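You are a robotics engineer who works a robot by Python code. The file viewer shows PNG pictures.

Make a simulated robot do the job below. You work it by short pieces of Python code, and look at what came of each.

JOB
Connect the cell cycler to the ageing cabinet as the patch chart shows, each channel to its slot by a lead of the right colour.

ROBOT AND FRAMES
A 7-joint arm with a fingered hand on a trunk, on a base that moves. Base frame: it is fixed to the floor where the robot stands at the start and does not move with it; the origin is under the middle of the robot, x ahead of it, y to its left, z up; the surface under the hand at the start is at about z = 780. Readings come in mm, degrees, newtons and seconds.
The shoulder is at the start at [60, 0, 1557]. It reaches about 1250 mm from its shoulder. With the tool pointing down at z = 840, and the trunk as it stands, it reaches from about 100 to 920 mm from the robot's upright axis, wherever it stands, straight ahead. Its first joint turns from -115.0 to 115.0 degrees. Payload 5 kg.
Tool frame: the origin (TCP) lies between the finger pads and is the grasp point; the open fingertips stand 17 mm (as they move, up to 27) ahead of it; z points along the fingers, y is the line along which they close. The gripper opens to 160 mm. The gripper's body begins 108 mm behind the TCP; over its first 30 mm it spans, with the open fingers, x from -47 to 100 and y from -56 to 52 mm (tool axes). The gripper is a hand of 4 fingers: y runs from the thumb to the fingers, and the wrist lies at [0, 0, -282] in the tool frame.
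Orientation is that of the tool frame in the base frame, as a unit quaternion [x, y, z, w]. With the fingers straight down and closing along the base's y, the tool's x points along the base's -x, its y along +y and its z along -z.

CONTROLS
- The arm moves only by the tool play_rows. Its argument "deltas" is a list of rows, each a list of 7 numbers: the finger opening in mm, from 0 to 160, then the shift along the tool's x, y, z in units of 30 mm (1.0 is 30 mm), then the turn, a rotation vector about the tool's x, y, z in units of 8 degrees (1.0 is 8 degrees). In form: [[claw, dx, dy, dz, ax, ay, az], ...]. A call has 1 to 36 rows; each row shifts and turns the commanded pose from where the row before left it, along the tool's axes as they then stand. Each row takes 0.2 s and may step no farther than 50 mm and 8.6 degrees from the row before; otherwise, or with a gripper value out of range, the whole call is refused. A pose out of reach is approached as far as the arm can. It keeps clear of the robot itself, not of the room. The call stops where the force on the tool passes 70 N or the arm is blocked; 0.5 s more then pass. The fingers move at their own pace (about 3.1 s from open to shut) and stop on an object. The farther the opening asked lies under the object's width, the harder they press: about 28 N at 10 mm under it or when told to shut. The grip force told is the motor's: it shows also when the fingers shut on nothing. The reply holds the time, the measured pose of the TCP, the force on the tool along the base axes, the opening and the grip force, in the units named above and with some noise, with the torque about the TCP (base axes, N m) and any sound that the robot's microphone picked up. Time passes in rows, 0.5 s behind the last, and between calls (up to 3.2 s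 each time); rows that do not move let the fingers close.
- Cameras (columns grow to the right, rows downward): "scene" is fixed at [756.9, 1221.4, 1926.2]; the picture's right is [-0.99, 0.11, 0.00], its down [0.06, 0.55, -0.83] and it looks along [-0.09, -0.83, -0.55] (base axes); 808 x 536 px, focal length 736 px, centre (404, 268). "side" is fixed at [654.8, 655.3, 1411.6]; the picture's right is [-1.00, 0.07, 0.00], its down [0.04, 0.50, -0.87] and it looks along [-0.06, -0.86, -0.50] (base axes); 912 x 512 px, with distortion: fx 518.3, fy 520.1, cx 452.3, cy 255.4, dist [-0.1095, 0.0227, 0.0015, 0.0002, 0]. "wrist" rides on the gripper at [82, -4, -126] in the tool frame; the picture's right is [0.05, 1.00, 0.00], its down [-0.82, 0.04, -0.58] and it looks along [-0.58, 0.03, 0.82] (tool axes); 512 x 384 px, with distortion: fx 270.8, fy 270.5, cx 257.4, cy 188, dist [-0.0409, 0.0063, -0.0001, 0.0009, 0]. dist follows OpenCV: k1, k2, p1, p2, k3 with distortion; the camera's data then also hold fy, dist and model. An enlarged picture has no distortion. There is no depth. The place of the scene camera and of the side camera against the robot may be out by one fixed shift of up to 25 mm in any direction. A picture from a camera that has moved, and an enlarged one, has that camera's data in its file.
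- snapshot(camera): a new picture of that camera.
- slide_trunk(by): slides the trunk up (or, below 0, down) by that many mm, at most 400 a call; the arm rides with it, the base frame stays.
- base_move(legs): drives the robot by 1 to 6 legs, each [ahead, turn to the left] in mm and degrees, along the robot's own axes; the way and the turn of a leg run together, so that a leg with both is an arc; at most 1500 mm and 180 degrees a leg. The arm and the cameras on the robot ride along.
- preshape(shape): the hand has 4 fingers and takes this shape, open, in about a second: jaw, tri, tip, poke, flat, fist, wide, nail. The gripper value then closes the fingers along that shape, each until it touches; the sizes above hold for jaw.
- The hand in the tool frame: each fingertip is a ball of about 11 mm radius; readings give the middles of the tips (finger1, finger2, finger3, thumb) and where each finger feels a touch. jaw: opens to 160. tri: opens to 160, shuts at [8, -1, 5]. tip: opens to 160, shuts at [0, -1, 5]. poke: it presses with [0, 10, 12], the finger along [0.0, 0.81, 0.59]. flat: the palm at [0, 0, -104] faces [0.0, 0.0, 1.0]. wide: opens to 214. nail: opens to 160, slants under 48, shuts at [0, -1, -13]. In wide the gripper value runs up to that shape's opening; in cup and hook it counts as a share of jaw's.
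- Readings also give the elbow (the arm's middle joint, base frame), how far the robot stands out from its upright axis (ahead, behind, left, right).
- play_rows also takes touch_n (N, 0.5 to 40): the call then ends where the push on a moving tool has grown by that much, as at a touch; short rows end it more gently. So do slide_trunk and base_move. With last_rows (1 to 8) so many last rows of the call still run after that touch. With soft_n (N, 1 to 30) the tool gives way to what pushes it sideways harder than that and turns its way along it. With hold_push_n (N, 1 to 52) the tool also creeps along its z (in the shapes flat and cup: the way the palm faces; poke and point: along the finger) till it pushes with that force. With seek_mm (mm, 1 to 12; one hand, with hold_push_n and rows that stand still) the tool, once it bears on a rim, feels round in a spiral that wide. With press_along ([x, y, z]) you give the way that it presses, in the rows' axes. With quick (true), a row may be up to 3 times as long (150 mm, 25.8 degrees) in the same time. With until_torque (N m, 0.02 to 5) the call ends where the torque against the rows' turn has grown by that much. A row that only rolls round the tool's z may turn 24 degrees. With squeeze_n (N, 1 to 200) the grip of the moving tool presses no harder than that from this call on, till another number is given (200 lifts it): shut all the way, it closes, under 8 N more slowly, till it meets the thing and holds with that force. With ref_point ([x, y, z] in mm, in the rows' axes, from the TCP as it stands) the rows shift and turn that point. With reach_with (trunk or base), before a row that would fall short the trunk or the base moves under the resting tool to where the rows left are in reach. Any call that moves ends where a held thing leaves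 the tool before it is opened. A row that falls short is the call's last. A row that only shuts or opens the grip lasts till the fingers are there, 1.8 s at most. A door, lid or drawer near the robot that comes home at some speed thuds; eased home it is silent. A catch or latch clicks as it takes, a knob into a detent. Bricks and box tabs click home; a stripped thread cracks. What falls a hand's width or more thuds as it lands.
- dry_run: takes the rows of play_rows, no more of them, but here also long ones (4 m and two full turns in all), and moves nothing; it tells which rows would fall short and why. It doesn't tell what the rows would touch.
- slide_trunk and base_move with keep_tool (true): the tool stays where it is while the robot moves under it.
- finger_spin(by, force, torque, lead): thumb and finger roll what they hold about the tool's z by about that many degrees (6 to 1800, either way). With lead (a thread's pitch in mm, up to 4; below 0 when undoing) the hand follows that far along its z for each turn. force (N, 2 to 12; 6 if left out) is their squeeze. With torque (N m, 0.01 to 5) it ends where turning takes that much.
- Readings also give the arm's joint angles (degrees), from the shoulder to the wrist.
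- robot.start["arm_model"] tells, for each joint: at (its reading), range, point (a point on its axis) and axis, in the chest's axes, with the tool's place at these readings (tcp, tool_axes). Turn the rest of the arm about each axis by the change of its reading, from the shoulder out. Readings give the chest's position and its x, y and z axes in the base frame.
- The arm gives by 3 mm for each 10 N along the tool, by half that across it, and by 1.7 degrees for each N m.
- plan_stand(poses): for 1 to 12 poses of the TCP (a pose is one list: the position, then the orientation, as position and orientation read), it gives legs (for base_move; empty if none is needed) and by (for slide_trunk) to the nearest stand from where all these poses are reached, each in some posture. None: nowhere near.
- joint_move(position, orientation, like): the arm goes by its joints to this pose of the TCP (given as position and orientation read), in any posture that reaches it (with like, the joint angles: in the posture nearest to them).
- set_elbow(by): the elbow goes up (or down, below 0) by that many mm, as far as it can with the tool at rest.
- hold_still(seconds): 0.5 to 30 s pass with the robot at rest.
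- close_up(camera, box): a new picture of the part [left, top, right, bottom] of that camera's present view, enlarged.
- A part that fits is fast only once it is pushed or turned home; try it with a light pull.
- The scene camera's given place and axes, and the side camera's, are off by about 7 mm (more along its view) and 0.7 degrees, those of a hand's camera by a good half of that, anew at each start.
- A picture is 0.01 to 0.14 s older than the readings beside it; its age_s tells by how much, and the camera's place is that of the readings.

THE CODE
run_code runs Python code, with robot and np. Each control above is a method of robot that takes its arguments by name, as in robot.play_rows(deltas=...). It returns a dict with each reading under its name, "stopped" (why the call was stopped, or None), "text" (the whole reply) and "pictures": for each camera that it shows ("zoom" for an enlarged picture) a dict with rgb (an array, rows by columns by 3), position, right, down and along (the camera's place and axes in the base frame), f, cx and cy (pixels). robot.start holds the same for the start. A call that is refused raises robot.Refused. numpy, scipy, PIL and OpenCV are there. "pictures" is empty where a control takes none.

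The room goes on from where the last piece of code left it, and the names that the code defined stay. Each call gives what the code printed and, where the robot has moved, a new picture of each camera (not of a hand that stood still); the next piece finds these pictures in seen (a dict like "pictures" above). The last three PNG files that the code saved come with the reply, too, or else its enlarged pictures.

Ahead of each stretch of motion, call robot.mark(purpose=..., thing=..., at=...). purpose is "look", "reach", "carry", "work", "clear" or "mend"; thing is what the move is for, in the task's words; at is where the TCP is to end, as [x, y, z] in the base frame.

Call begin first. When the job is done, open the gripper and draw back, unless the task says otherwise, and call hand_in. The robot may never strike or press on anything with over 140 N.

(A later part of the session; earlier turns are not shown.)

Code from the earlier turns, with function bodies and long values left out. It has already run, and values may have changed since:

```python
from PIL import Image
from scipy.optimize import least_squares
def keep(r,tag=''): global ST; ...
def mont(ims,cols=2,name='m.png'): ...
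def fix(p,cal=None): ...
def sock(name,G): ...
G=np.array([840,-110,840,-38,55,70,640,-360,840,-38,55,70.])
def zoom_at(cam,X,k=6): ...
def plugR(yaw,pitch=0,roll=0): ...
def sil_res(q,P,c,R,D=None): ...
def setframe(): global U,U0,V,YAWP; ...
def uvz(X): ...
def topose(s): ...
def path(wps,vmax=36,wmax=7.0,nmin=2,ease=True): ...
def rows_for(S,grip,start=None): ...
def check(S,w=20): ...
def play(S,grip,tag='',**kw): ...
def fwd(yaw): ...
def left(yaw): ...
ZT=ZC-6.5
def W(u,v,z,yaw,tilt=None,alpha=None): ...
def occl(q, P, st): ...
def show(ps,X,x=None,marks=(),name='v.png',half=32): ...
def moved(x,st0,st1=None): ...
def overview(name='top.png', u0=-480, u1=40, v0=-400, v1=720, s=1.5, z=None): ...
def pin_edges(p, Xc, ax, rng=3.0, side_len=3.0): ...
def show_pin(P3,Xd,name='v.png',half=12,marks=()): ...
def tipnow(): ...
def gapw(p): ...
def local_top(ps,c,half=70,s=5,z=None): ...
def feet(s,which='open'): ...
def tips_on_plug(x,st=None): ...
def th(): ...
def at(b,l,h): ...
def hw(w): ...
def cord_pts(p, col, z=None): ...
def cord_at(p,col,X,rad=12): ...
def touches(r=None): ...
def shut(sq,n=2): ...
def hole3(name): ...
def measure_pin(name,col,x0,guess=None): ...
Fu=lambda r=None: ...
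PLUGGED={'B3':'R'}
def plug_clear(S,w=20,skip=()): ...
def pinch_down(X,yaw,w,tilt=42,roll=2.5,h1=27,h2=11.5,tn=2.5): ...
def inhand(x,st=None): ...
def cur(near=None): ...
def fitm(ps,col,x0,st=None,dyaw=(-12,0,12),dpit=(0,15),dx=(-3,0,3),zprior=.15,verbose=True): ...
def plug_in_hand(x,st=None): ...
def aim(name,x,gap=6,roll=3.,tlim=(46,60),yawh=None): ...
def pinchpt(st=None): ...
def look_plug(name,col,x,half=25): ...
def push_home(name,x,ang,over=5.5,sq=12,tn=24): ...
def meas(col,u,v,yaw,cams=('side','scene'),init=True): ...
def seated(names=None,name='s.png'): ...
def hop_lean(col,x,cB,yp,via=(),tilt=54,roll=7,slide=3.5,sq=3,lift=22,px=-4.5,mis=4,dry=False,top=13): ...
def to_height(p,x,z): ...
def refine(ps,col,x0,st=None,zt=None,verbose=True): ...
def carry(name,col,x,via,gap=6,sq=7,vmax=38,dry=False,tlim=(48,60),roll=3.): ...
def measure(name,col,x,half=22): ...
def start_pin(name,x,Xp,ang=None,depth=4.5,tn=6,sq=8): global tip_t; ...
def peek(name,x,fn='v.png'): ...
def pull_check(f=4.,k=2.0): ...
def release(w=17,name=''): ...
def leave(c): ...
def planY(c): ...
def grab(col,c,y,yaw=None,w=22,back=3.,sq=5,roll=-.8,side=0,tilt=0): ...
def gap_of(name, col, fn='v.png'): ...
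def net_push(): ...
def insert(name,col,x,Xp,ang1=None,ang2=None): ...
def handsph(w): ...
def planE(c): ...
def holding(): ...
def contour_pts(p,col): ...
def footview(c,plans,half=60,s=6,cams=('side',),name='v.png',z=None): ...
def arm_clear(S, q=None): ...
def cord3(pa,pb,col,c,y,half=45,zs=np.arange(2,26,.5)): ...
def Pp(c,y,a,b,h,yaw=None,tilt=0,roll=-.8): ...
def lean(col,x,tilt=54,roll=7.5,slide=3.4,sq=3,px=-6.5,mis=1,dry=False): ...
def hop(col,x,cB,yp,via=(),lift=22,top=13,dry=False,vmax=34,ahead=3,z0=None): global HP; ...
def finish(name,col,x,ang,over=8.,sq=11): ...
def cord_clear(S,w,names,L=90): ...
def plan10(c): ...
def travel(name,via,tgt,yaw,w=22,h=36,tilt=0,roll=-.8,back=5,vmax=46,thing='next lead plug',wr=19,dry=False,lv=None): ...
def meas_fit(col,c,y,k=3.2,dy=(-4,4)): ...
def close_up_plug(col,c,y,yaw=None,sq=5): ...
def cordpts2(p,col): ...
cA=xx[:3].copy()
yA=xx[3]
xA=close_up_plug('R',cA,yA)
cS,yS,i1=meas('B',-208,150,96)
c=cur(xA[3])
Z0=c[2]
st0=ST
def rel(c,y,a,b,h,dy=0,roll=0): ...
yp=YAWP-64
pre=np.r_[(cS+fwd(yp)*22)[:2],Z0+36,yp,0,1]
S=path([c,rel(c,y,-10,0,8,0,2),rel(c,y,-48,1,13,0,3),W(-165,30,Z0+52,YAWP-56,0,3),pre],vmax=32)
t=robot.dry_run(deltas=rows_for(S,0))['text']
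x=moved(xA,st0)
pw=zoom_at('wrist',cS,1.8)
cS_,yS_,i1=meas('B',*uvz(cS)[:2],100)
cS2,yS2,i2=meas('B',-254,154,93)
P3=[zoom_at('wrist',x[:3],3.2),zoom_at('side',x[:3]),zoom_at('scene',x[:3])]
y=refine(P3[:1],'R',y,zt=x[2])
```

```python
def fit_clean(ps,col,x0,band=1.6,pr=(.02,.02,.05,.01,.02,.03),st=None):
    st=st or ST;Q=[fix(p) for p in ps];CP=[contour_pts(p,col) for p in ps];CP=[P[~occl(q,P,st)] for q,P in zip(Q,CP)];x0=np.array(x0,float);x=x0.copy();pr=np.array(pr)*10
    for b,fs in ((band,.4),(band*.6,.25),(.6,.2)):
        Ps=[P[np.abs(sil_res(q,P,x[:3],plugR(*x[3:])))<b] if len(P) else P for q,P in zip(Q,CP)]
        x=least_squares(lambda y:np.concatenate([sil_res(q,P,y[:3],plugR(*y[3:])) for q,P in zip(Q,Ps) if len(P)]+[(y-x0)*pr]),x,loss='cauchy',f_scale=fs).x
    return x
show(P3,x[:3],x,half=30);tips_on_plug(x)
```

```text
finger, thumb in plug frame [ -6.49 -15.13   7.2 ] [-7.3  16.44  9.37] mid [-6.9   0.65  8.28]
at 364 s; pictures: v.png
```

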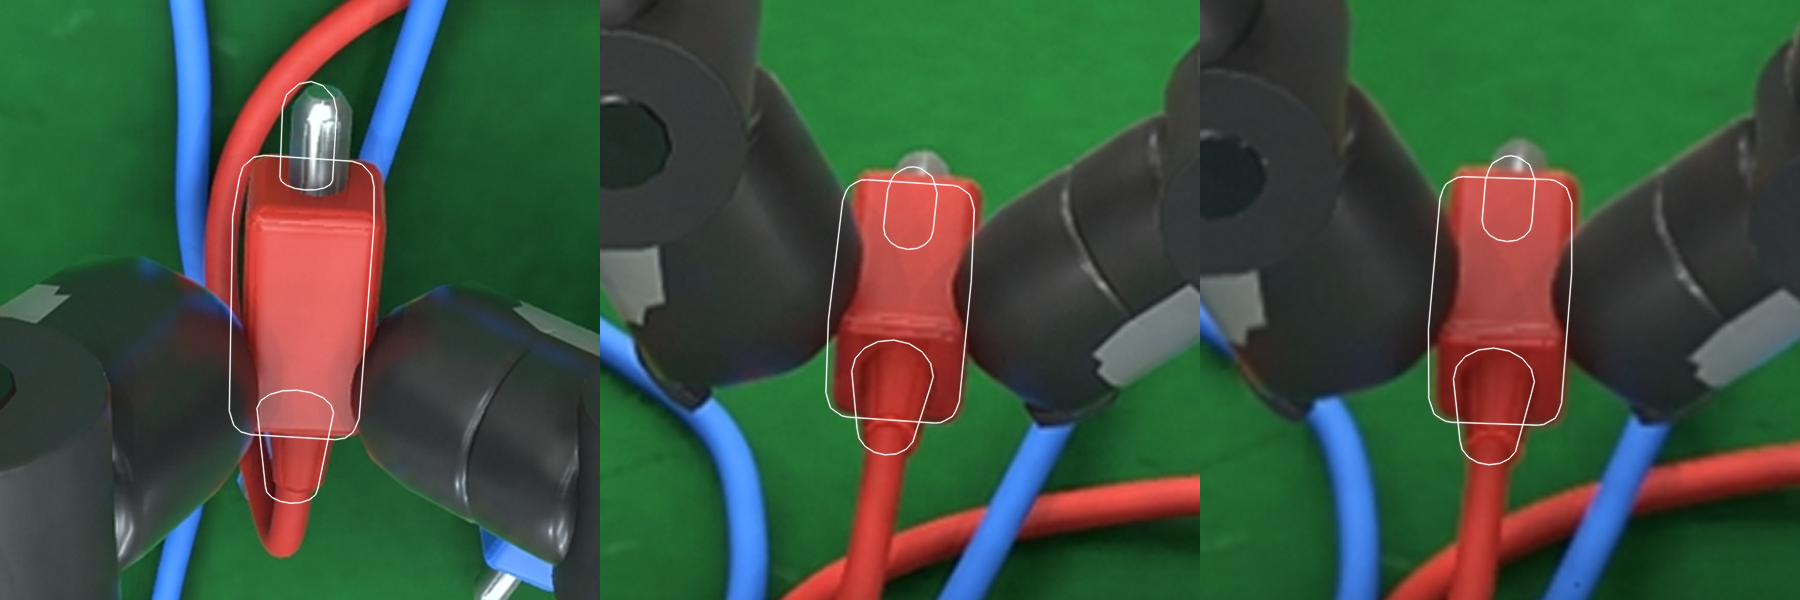

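```python
x[:3]-=left(x[3])*1.;x[4:]=0
c=cur(x[3]);v1=c.copy();v1[:2]=(c[:2]*.3+cS2[:2]*.7);v1[2]=Z0+33
x=hop('R',x,cS2,YAWP-68,via=[v1],z0=Z0,vmax=18,ahead=4.5)
```

```text
rows 6 clear [139.1  155.18  14.52] plugged 130.0
t 366.1 stopped: None | pinch [ 465.99 -161.7   805.6  -104.79    0.02    0.16] uvz [-254.23  156.36  805.6 ] | F [-0.6, 0.0, 3.8] T [-0.05, -0.02, -0.03] | w 9.4 4.7 | q [62.7, 76.8, 40.7, 126.4, 68.3, -43.2, 81.8]
    fingertips: [[30.3, 101.5, 0.4], [-0.4, 14.1, 5.4], [-29.8, 101.3, 2.0], [-0.7, -17.5, 3.5]]
    touch: [-, [-0.2, 6.0, 5.9], -, [-0.3, -6.9, 5.2]]
    joints allow a turn about the tool's z of: [110.0, -360.0]
   tip heights [30.11 24.86 28.49 26.67]
refined [-250.58  151.07  800.28] above flat 13.2 yaw,pitch,roll [-69.2   4.5   1.4] pin score 0.99
finger, thumb in plug frame [ -5.7  -15.5    6.01] [-7.   16.11  7.14] mid [-6.35  0.3   6.58]
off the support (along, left) [-0.3  2.4] z err -2.3
at 367 s; pictures: scene, wrist, side, v.png
```

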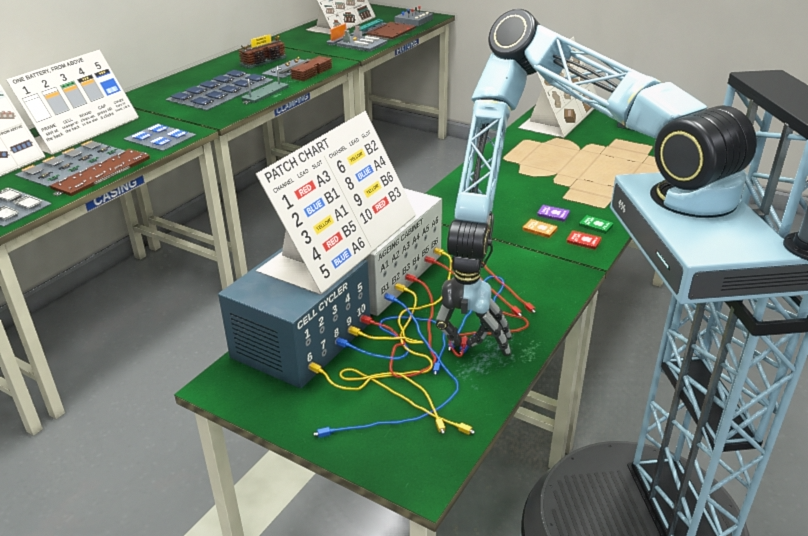

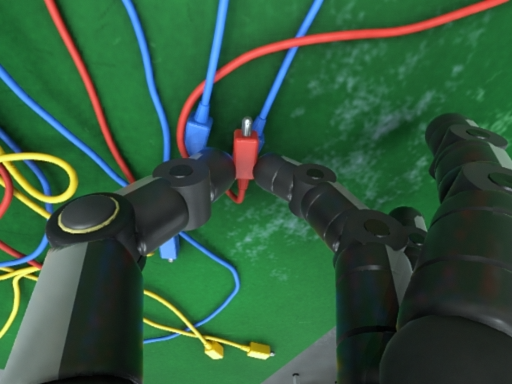

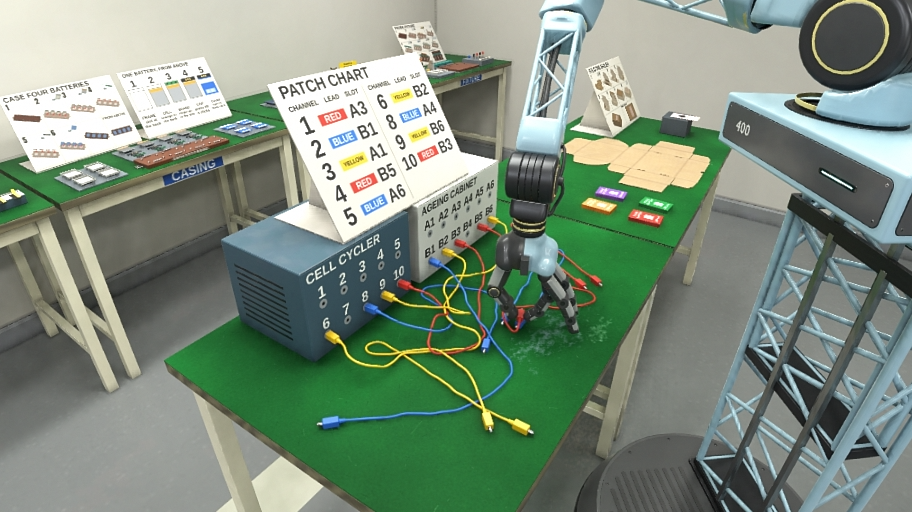

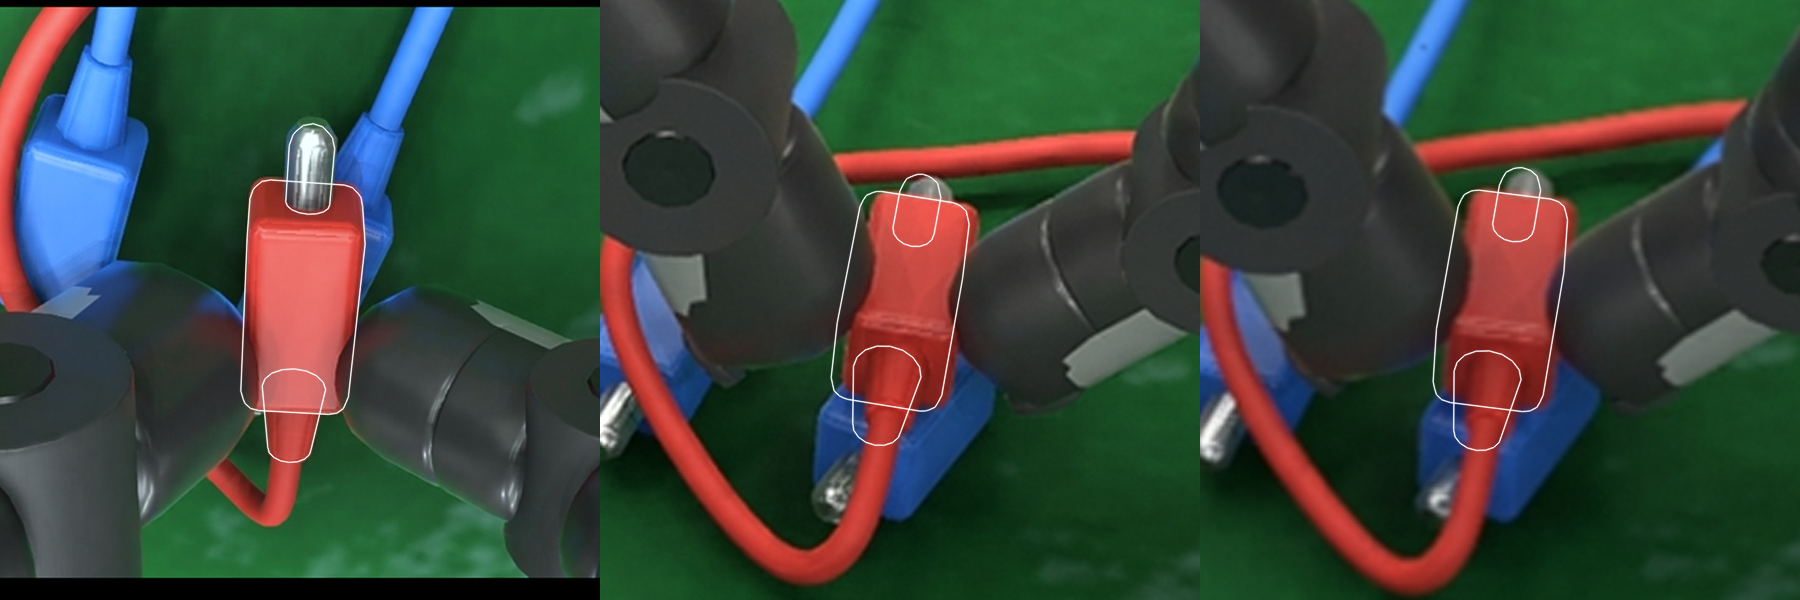

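```python
def refit(col,x0,top=13,dy=(-8,0,8),dp=(0,8)):
    ps=[zoom_at('wrist',x0[:3],3.2)];best=None
    x1=fitm(ps,col,x0,ST,dyaw=dy,dpit=dp,dx=(-2,2),zprior=.3,verbose=False);x1=refine(ps,col,x1,zt=x0[2]);tips_on_plug(x1)
    show(ps+[zoom_at('side',x1[:3]),zoom_at('scene',x1[:3])],x1[:3],x1,half=36);return x1
x[4:]=0;x[:3]-=left(x[3])*.8;HP['z']=cur()[2]
x=lean('R',x,px=-7,mis=1,roll=7,slide=3.2)
```

```text
clear [186.01 209.59   1.4 ] plugged 158.0
t 368.8 stopped: None | pinch [ 463.55 -160.58  803.86 -108.12   53.88    6.75] uvz [-256.84  155.76  803.86] | F [0.0, -0.9, -0.4] T [0.03, 0.01, 0.02] | w 8.0 2.6 | q [25.8, 85.8, 32.3, 108.6, 89.1, -86.6, 95.3]
    fingertips: [[29.6, 109.7, -2.9], [0.2, 12.2, 5.5], [-30.6, 109.7, -4.3], [-0.3, -16.6, 3.6]]
    touch: [-, [0.7, 6.1, 5.6], -, [-1.1, -7.8, 5.1]]
    joints allow a turn about the tool's z of: [80.0, -260.0]
   tip heights [64.65 24.69 17.18 22.02]
holding True
refined [-251.13  148.08  800.28] above flat 13.2 yaw,pitch,roll [-70.3   0.9  -0.8] pin score 0.99
finger, thumb in plug frame [ -8.76 -14.97   4.92] [-10.52  13.75   2.69] mid [-9.64 -0.61  3.8 ]
mismatch 0.2
at 369 s; pictures: scene, wrist, side, v.png
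```

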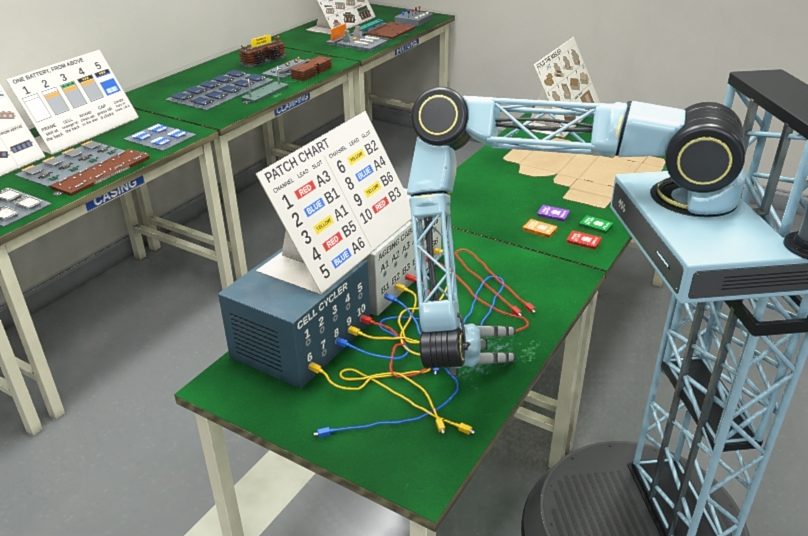

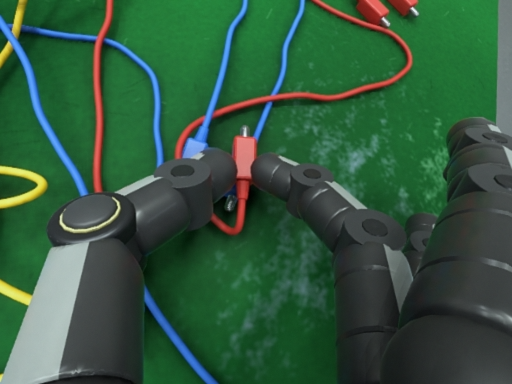

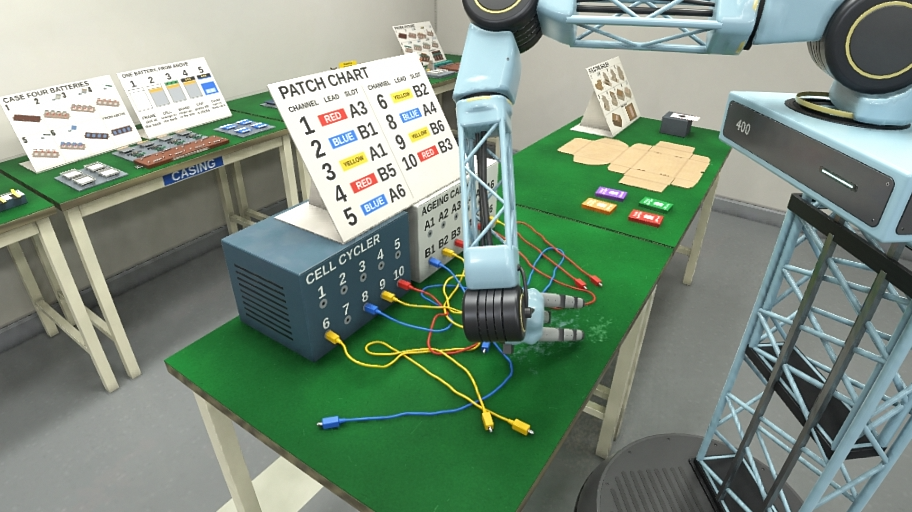

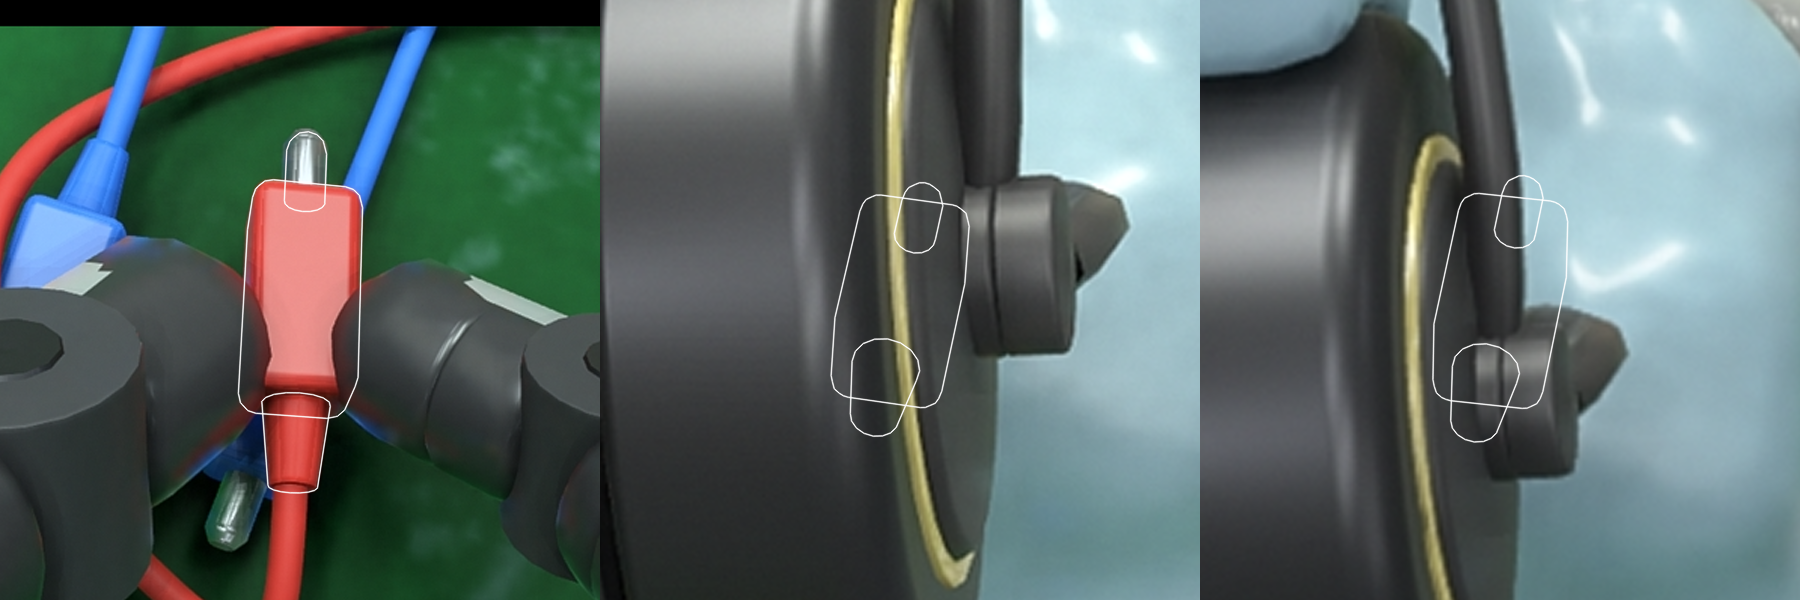

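```python
x[5]=0;x[:3]-=fwd(x[3])*1.
via=[W(-243,163,868,YAWP-62,54,7),W(-150,235,912,YAWP-25,53,5)]
x,Xp=carry('4','R',x,via,gap=6.5,vmax=34)
```

```text
aim: tilt 53.0 hand yaw -2.1 plug yaw -2.0 pitch 0.0 pinch [-37.3 269.9 894. ]
14 [18.14 48.73 18.1 ] plugged 53.0
t 372.5 stopped: None | pinch [ 709.7  -204.38  894.38  -39.53   53.06    3.13] uvz [-35.14 271.32 894.38] | F [-0.6, 0.2, -0.2] T [0.02, 0.02, 0.02] | w 6.3 7.3 | q [26.7, 68.9, 21.2, 119.0, 32.5, -68.1, 69.5]
    fingertips: [[29.9, 95.3, 3.9], [0.2, 12.2, 5.5], [-30.0, 95.3, 3.8], [0.5, -16.7, 3.9]]
    touch: [-, [0.0, 5.8, 5.2], -, [-0.2, -7.4, 4.4]]
    joints allow a turn about the tool's z of: [150.0, -300.0]
holding True F uvz [-0.6  -0.21 -0.2 ]
pin centre - hole [-8.13  0.84  0.58] yaw,pitch [ 0.9 -1.4] dt 0.2 each [0.6 0. ] [34. 52.] [58, 68] view off [-1.4  0.1 -0.9]
finger, thumb in plug frame [ -7.29 -13.02   3.97] [-6.96 15.87  2.1 ] mid [-7.12  1.43  3.04]
at 376 s; pictures: scene, wrist, side, v.png
```

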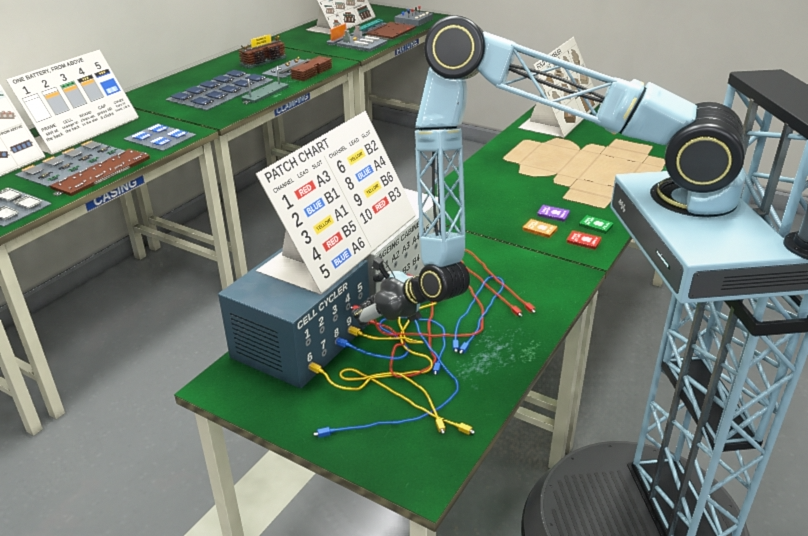

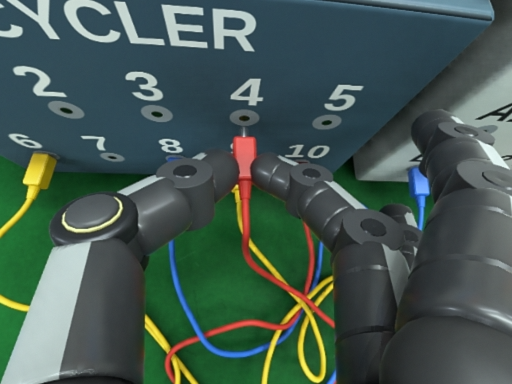

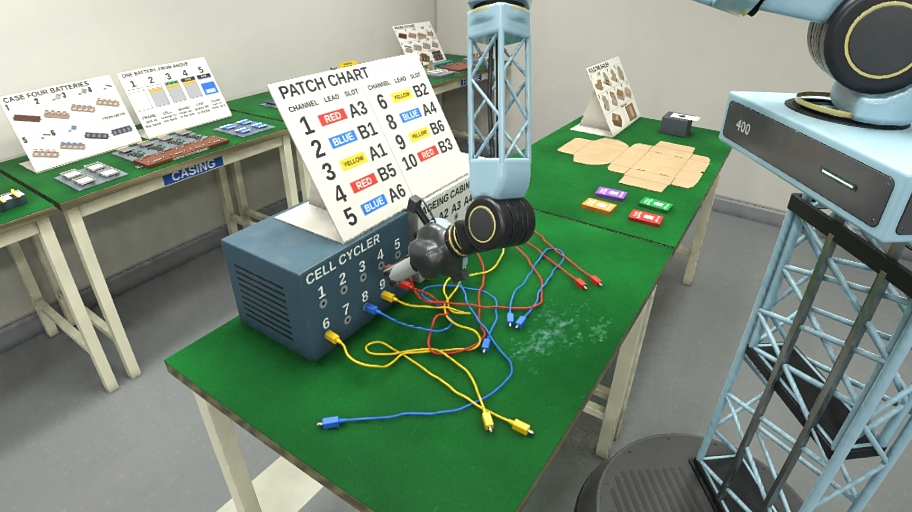

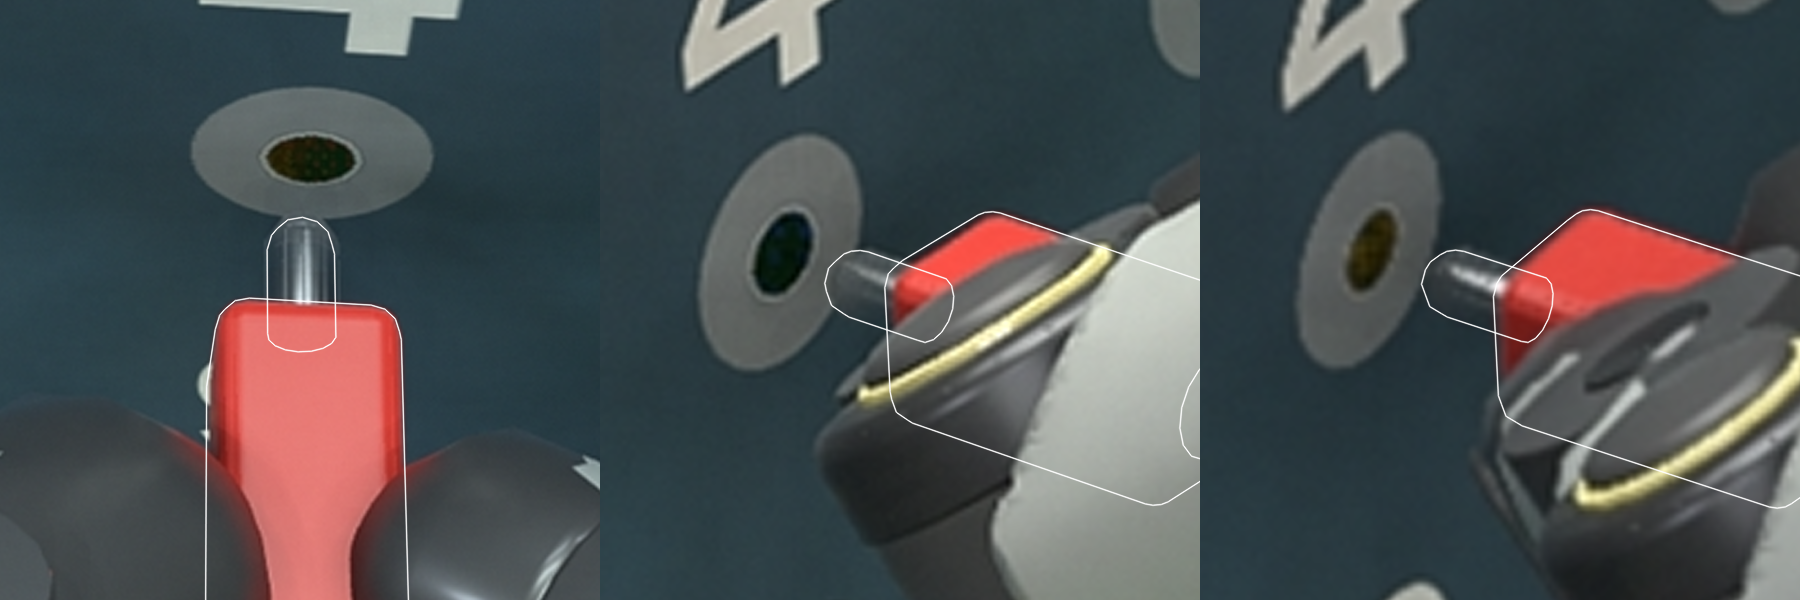

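```python
x,ok=insert('4','R',x,Xp,[YAWP-4,53.5,3],[YAWP-5,53.5,3]);print(ok,PLUGGED,uvz(pinchpt()))
```

```text
t 377.1 stopped: None | pinch [ 715.81 -208.69  892.3   -41.67   53.32    2.94] uvz [-27.67 271.63 892.3 ] | F [-1.9, 1.3, 1.0] T [0.01, 0.03, -0.02] | w 7.0 8.4 | q [26.5, 69.2, 21.6, 117.4, 34.6, -67.8, 69.3]
    fingertips: [[29.9, 95.3, 3.9], [0.2, 12.2, 5.5], [-30.0, 93.9, 4.5], [0.5, -16.7, 3.9]]
    touch: [-, [0.4, 5.8, 5.8], -, [0.6, -7.0, 3.7]]
    joints allow a turn about the tool's z of: [150.0, -310.0]
F uvz [-2.3  -0.13  1.  ] tip-hole (rigid) [ 2.    0.1  -1.42] spare u -6.5
pin not in as expected
False {'B3': 'R', '10': 'R', 'B2': 'Y', '6': 'Y', 'B6': 'Y', '9': 'Y', '8': 'B', 'B1': 'B', 'B5': 'R'} [-27.7  273.91 892.76]
at 377 s; pictures: scene, wrist, side, v.png
```

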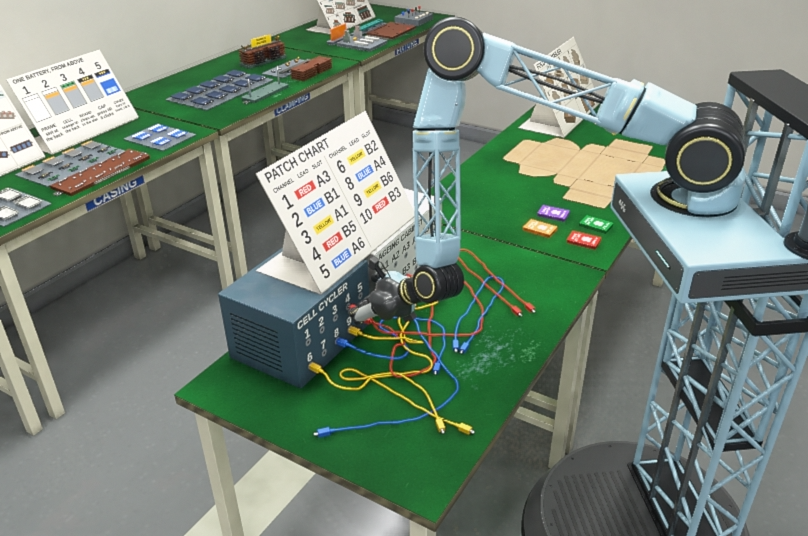

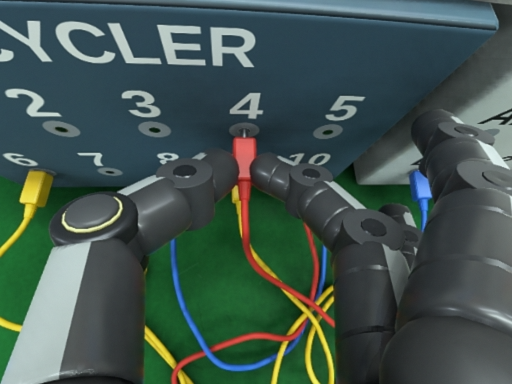

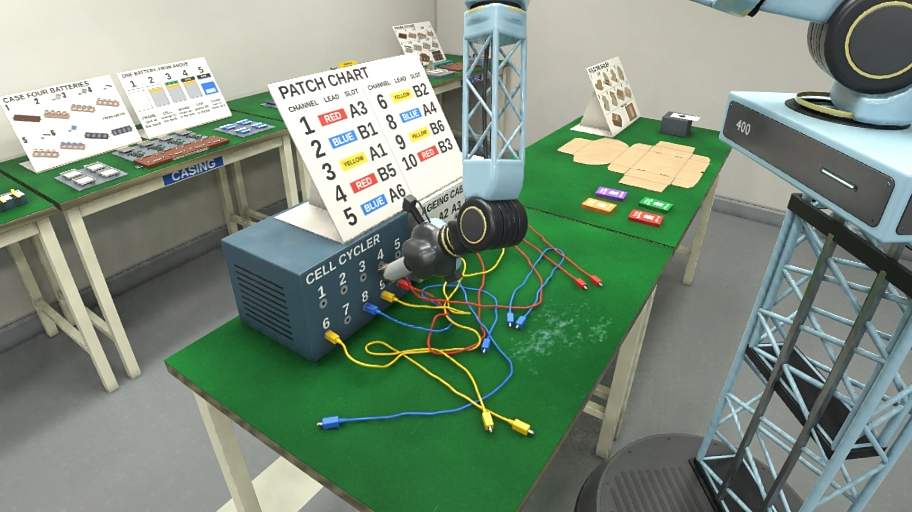

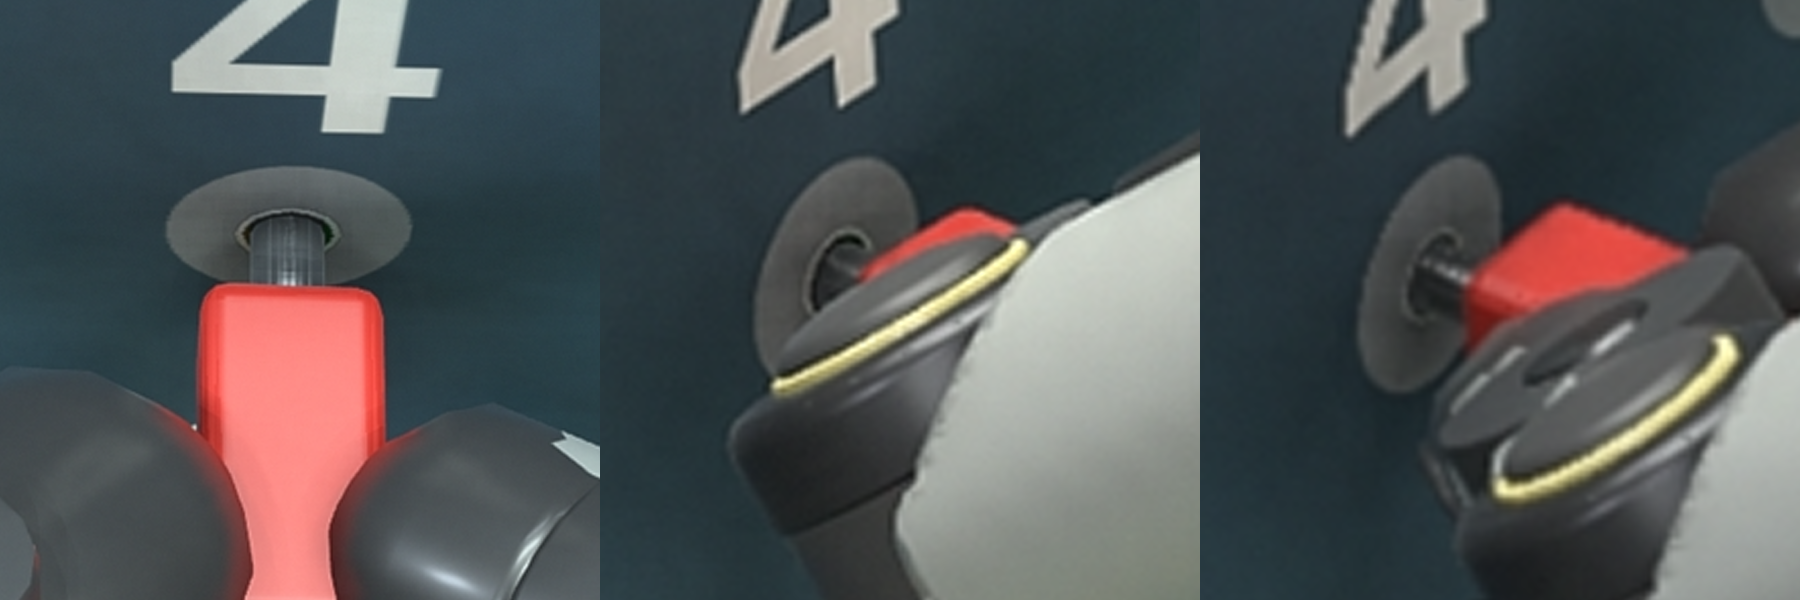

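```python
def insert(name,col,x,Xp,ang1=None,ang2=None,over=8.):
    x=start_pin(name,x,Xp,ang1);e=uvz(tipnow())-uvz(sock(name,G))
    if ST['stopped'] or e[0]<1.3 or Fu()[0]<-5 or not holding(): print('pin not in as expected');peek(name,x);return x,False
    return x,finish(name,col,x,cur()[3:] if ang2 is None else ang2,over=over)
x[4]=2
ok=finish('4','R',x,[YAWP-5,53.3,3]);print(ok,PLUGGED,uvz(pinchpt()))
```

```text
side [ 0.   -0.57  0.46] go 14.6
t 378.5 stopped: None | pinch [ 723.06 -214.51  894.07  -42.26   52.9     2.95] uvz [-18.37 271.45 894.07] | F [-12.7, 9.5, -0.6] T [0.02, 0.01, -0.11] | w 7.7 11.0 | q [26.6, 69.0, 21.6, 116.1, 35.8, -66.5, 68.4]
    fingertips: [[29.9, 95.3, 3.9], [-0.4, 11.4, 5.4], [-30.0, 93.9, 4.5], [-0.6, -15.0, 4.1]]
    touch: [[35.8, 91.9, 10.0], [0.6, 6.3, 4.9], -, [-0.3, -7.3, 3.9]]
    joints allow a turn about the tool's z of: [150.0, -320.0]
    heard: snap
F uvz [-15.86  -0.23  -0.6 ]
net 15.0
t 379.5 stopped: None | pinch [ 720.67 -213.93  894.7   -42.49   53.34    2.94] uvz [-20.62 270.44 894.7 ] | F [2.9, -1.6, 0.1] T [-0.01, -0.01, 0.02] | w 5.4 10.8 | q [26.5, 69.1, 21.6, 116.6, 35.5, -67.3, 69.0]
    fingertips: [[29.9, 95.3, 3.9], [-0.1, 10.9, 6.2], [-30.0, 93.9, 4.5], [-0.4, -15.6, 4.3]]
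    touch: [-, [0.3, 4.7, 5.0], -, [0.0, -7.4, 4.4]]
    joints allow a turn about the tool's z of: [150.0, -320.0]
pull 11.2 F uvz [3.27 0.5  0.1 ] hand moved [-2.2 -1.   0.6] k 1.71
True {'B3': 'R', '10': 'R', 'B2': 'Y', '6': 'Y', 'B6': 'Y', '9': 'Y', '8': 'B', 'B1': 'B', 'B5': 'R', '4': 'R'} [-20.53 272.78 894.35]
at 379 s; pictures: scene, wrist, side, m.png, v.png
```

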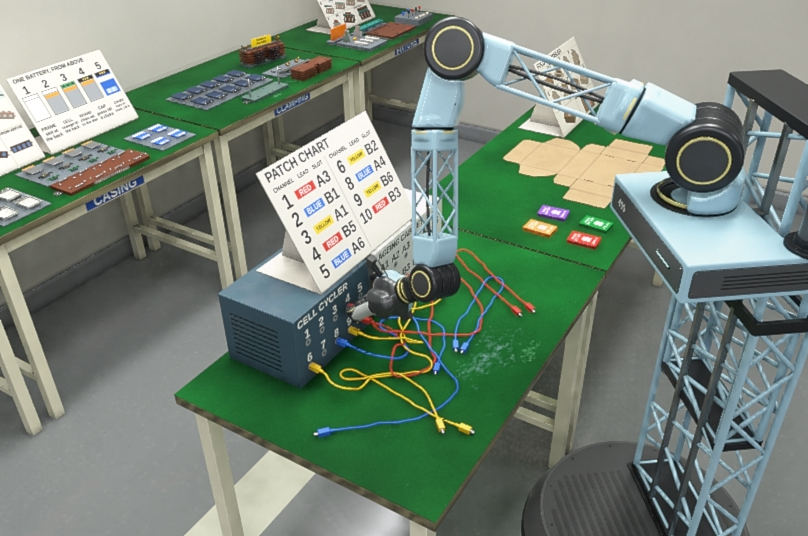

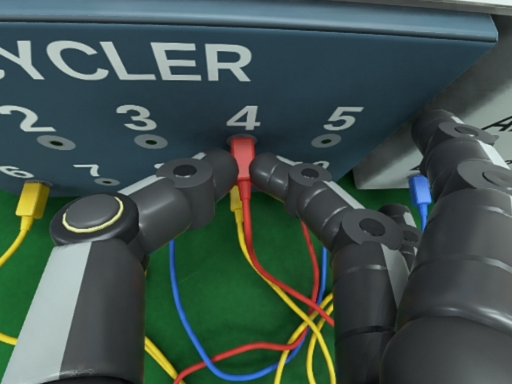

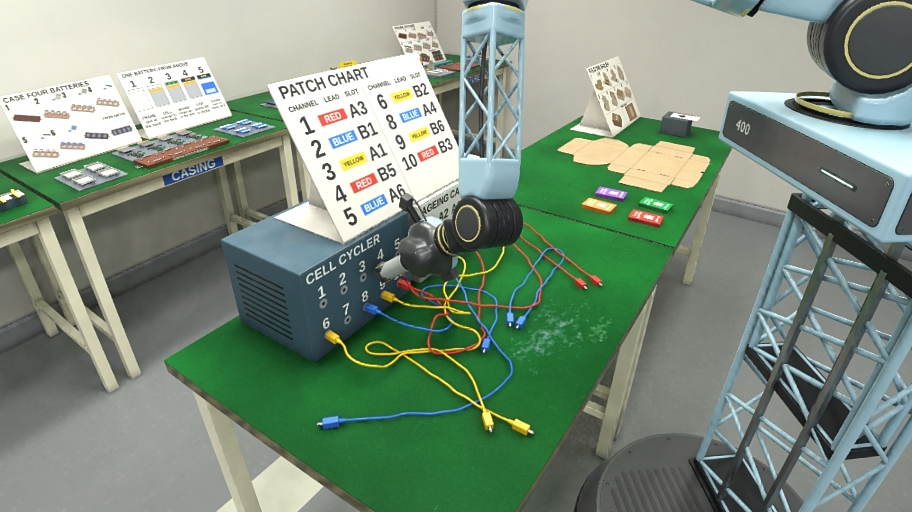

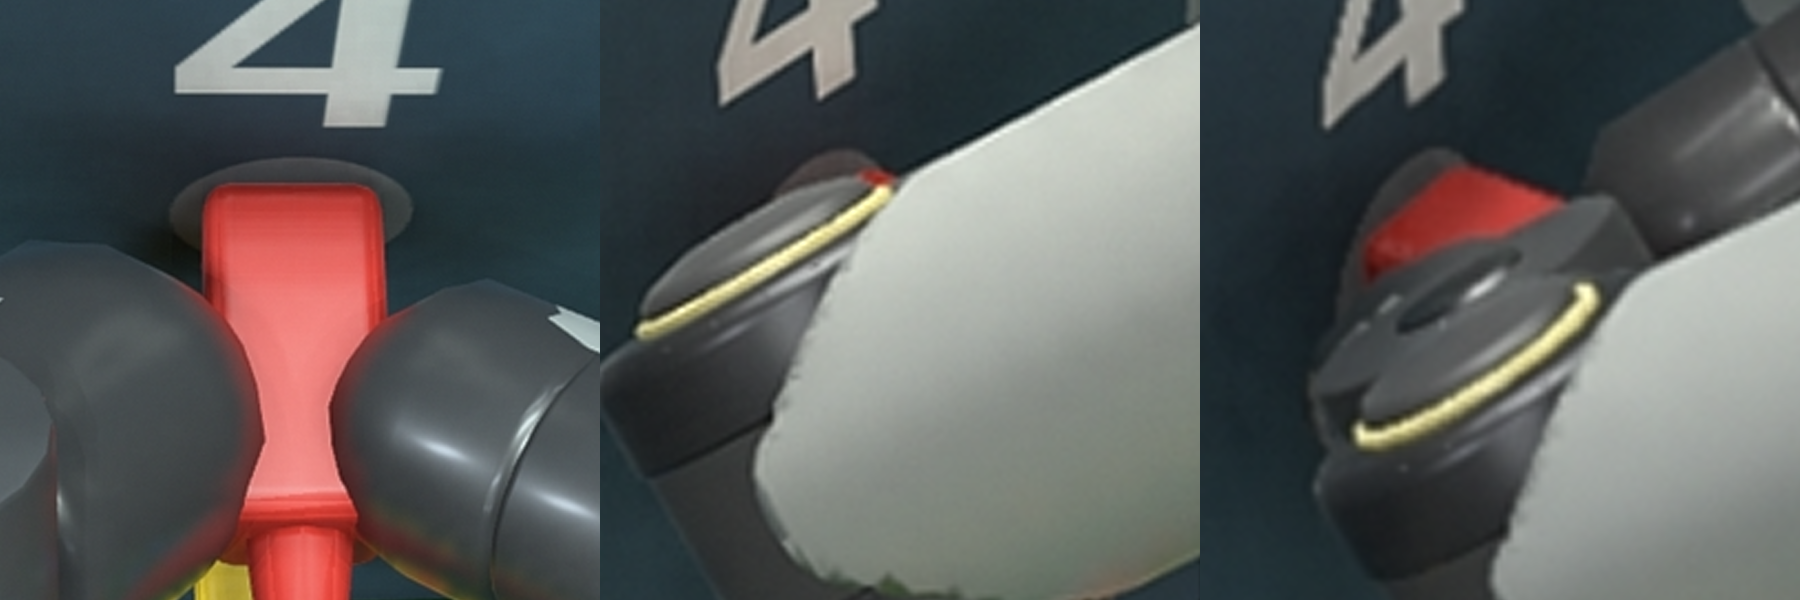

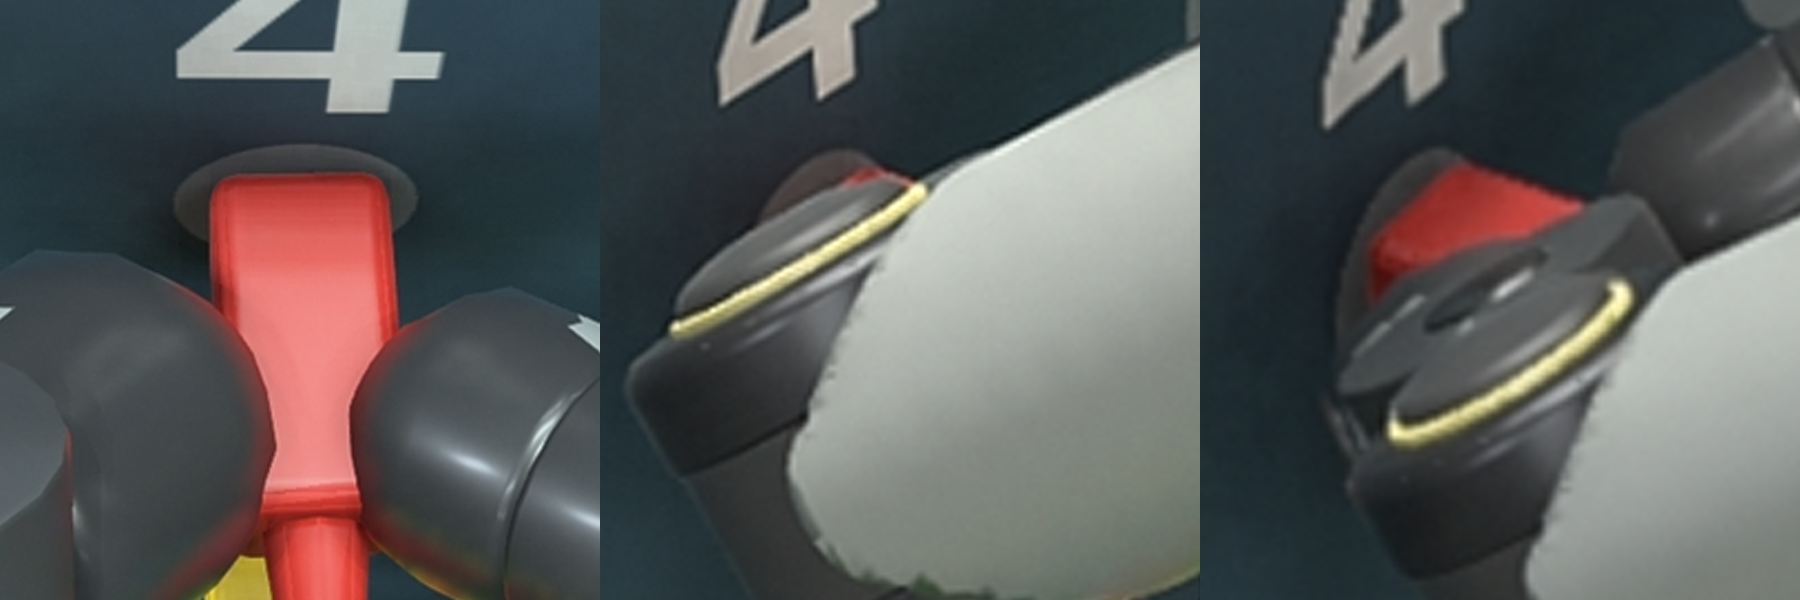

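```python
overview()
cL,yL,i1=meas('B',-127,555,49);cS,yS,i2=meas('Y',-378,392,180,init=False);mont(i1+i2,4,'m.png')
yh=YAWP+57
via=[W(-85,350,925,YAWP+5,38,3),W(-130,520,885,YAWP+42,10,0)]
S=travel('4',via,cL,yh,w=23,back=5.5,dry=True)
e1=np.r_[cS[:2],ZT+27,YAWP+20,0,0];e=np.r_[cS[:2],ZT+25,YAWP+15,54,7.5];e2=W(-36,376,894,YAWP-4,52,18)
print(robot.dry_run(deltas=rows_for(np.r_[S[1::2],S[-1:],path([S[-1],e1],vmax=70),path([e1,e],wmax=12),path([e,e2],vmax=70,wmax=12)],22))['text'][:300])
s=S[-1].copy();s[2]=ZT+13;print(check([s],23),cord_clear([s],23,['6']))
```

```text
plug [809.02  76.7  787.08] 9.9 res 0.06 uvz [-128.04  554.59  787.08]
   rel yaw 47.5
plug [511.36 102.68 787.08] 141.1 res 0.1 uvz [-379.67  393.46  787.08]
   rel yaw 178.7
14 [ 9.45 40.27 23.38] plugged [21. 39. 65. 64. 60. 70. 82. 93. 75. 63. 35. 19. 18.]
every row is in reach
fingertips at the last pose, as now bent (base frame): [[862.0, -3.0, 815.0], [806.0, 66.0, 814.0], [805.0, -22.0, 815.0], [797.0, 92.0, 816.0]]
every row is in reach
fingertips at the last pose, as now bent (base frame): [[729.0, -193.0, 945.0], [765.0, -127.0, 896.0], [693.0, -178.0, 900.0], [781.0, -107.0, 888.0]]
[ 25.48 178.82   0.39] [18.]
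at 379 s; pictures: scene, wrist, side, top.png, m.png
```

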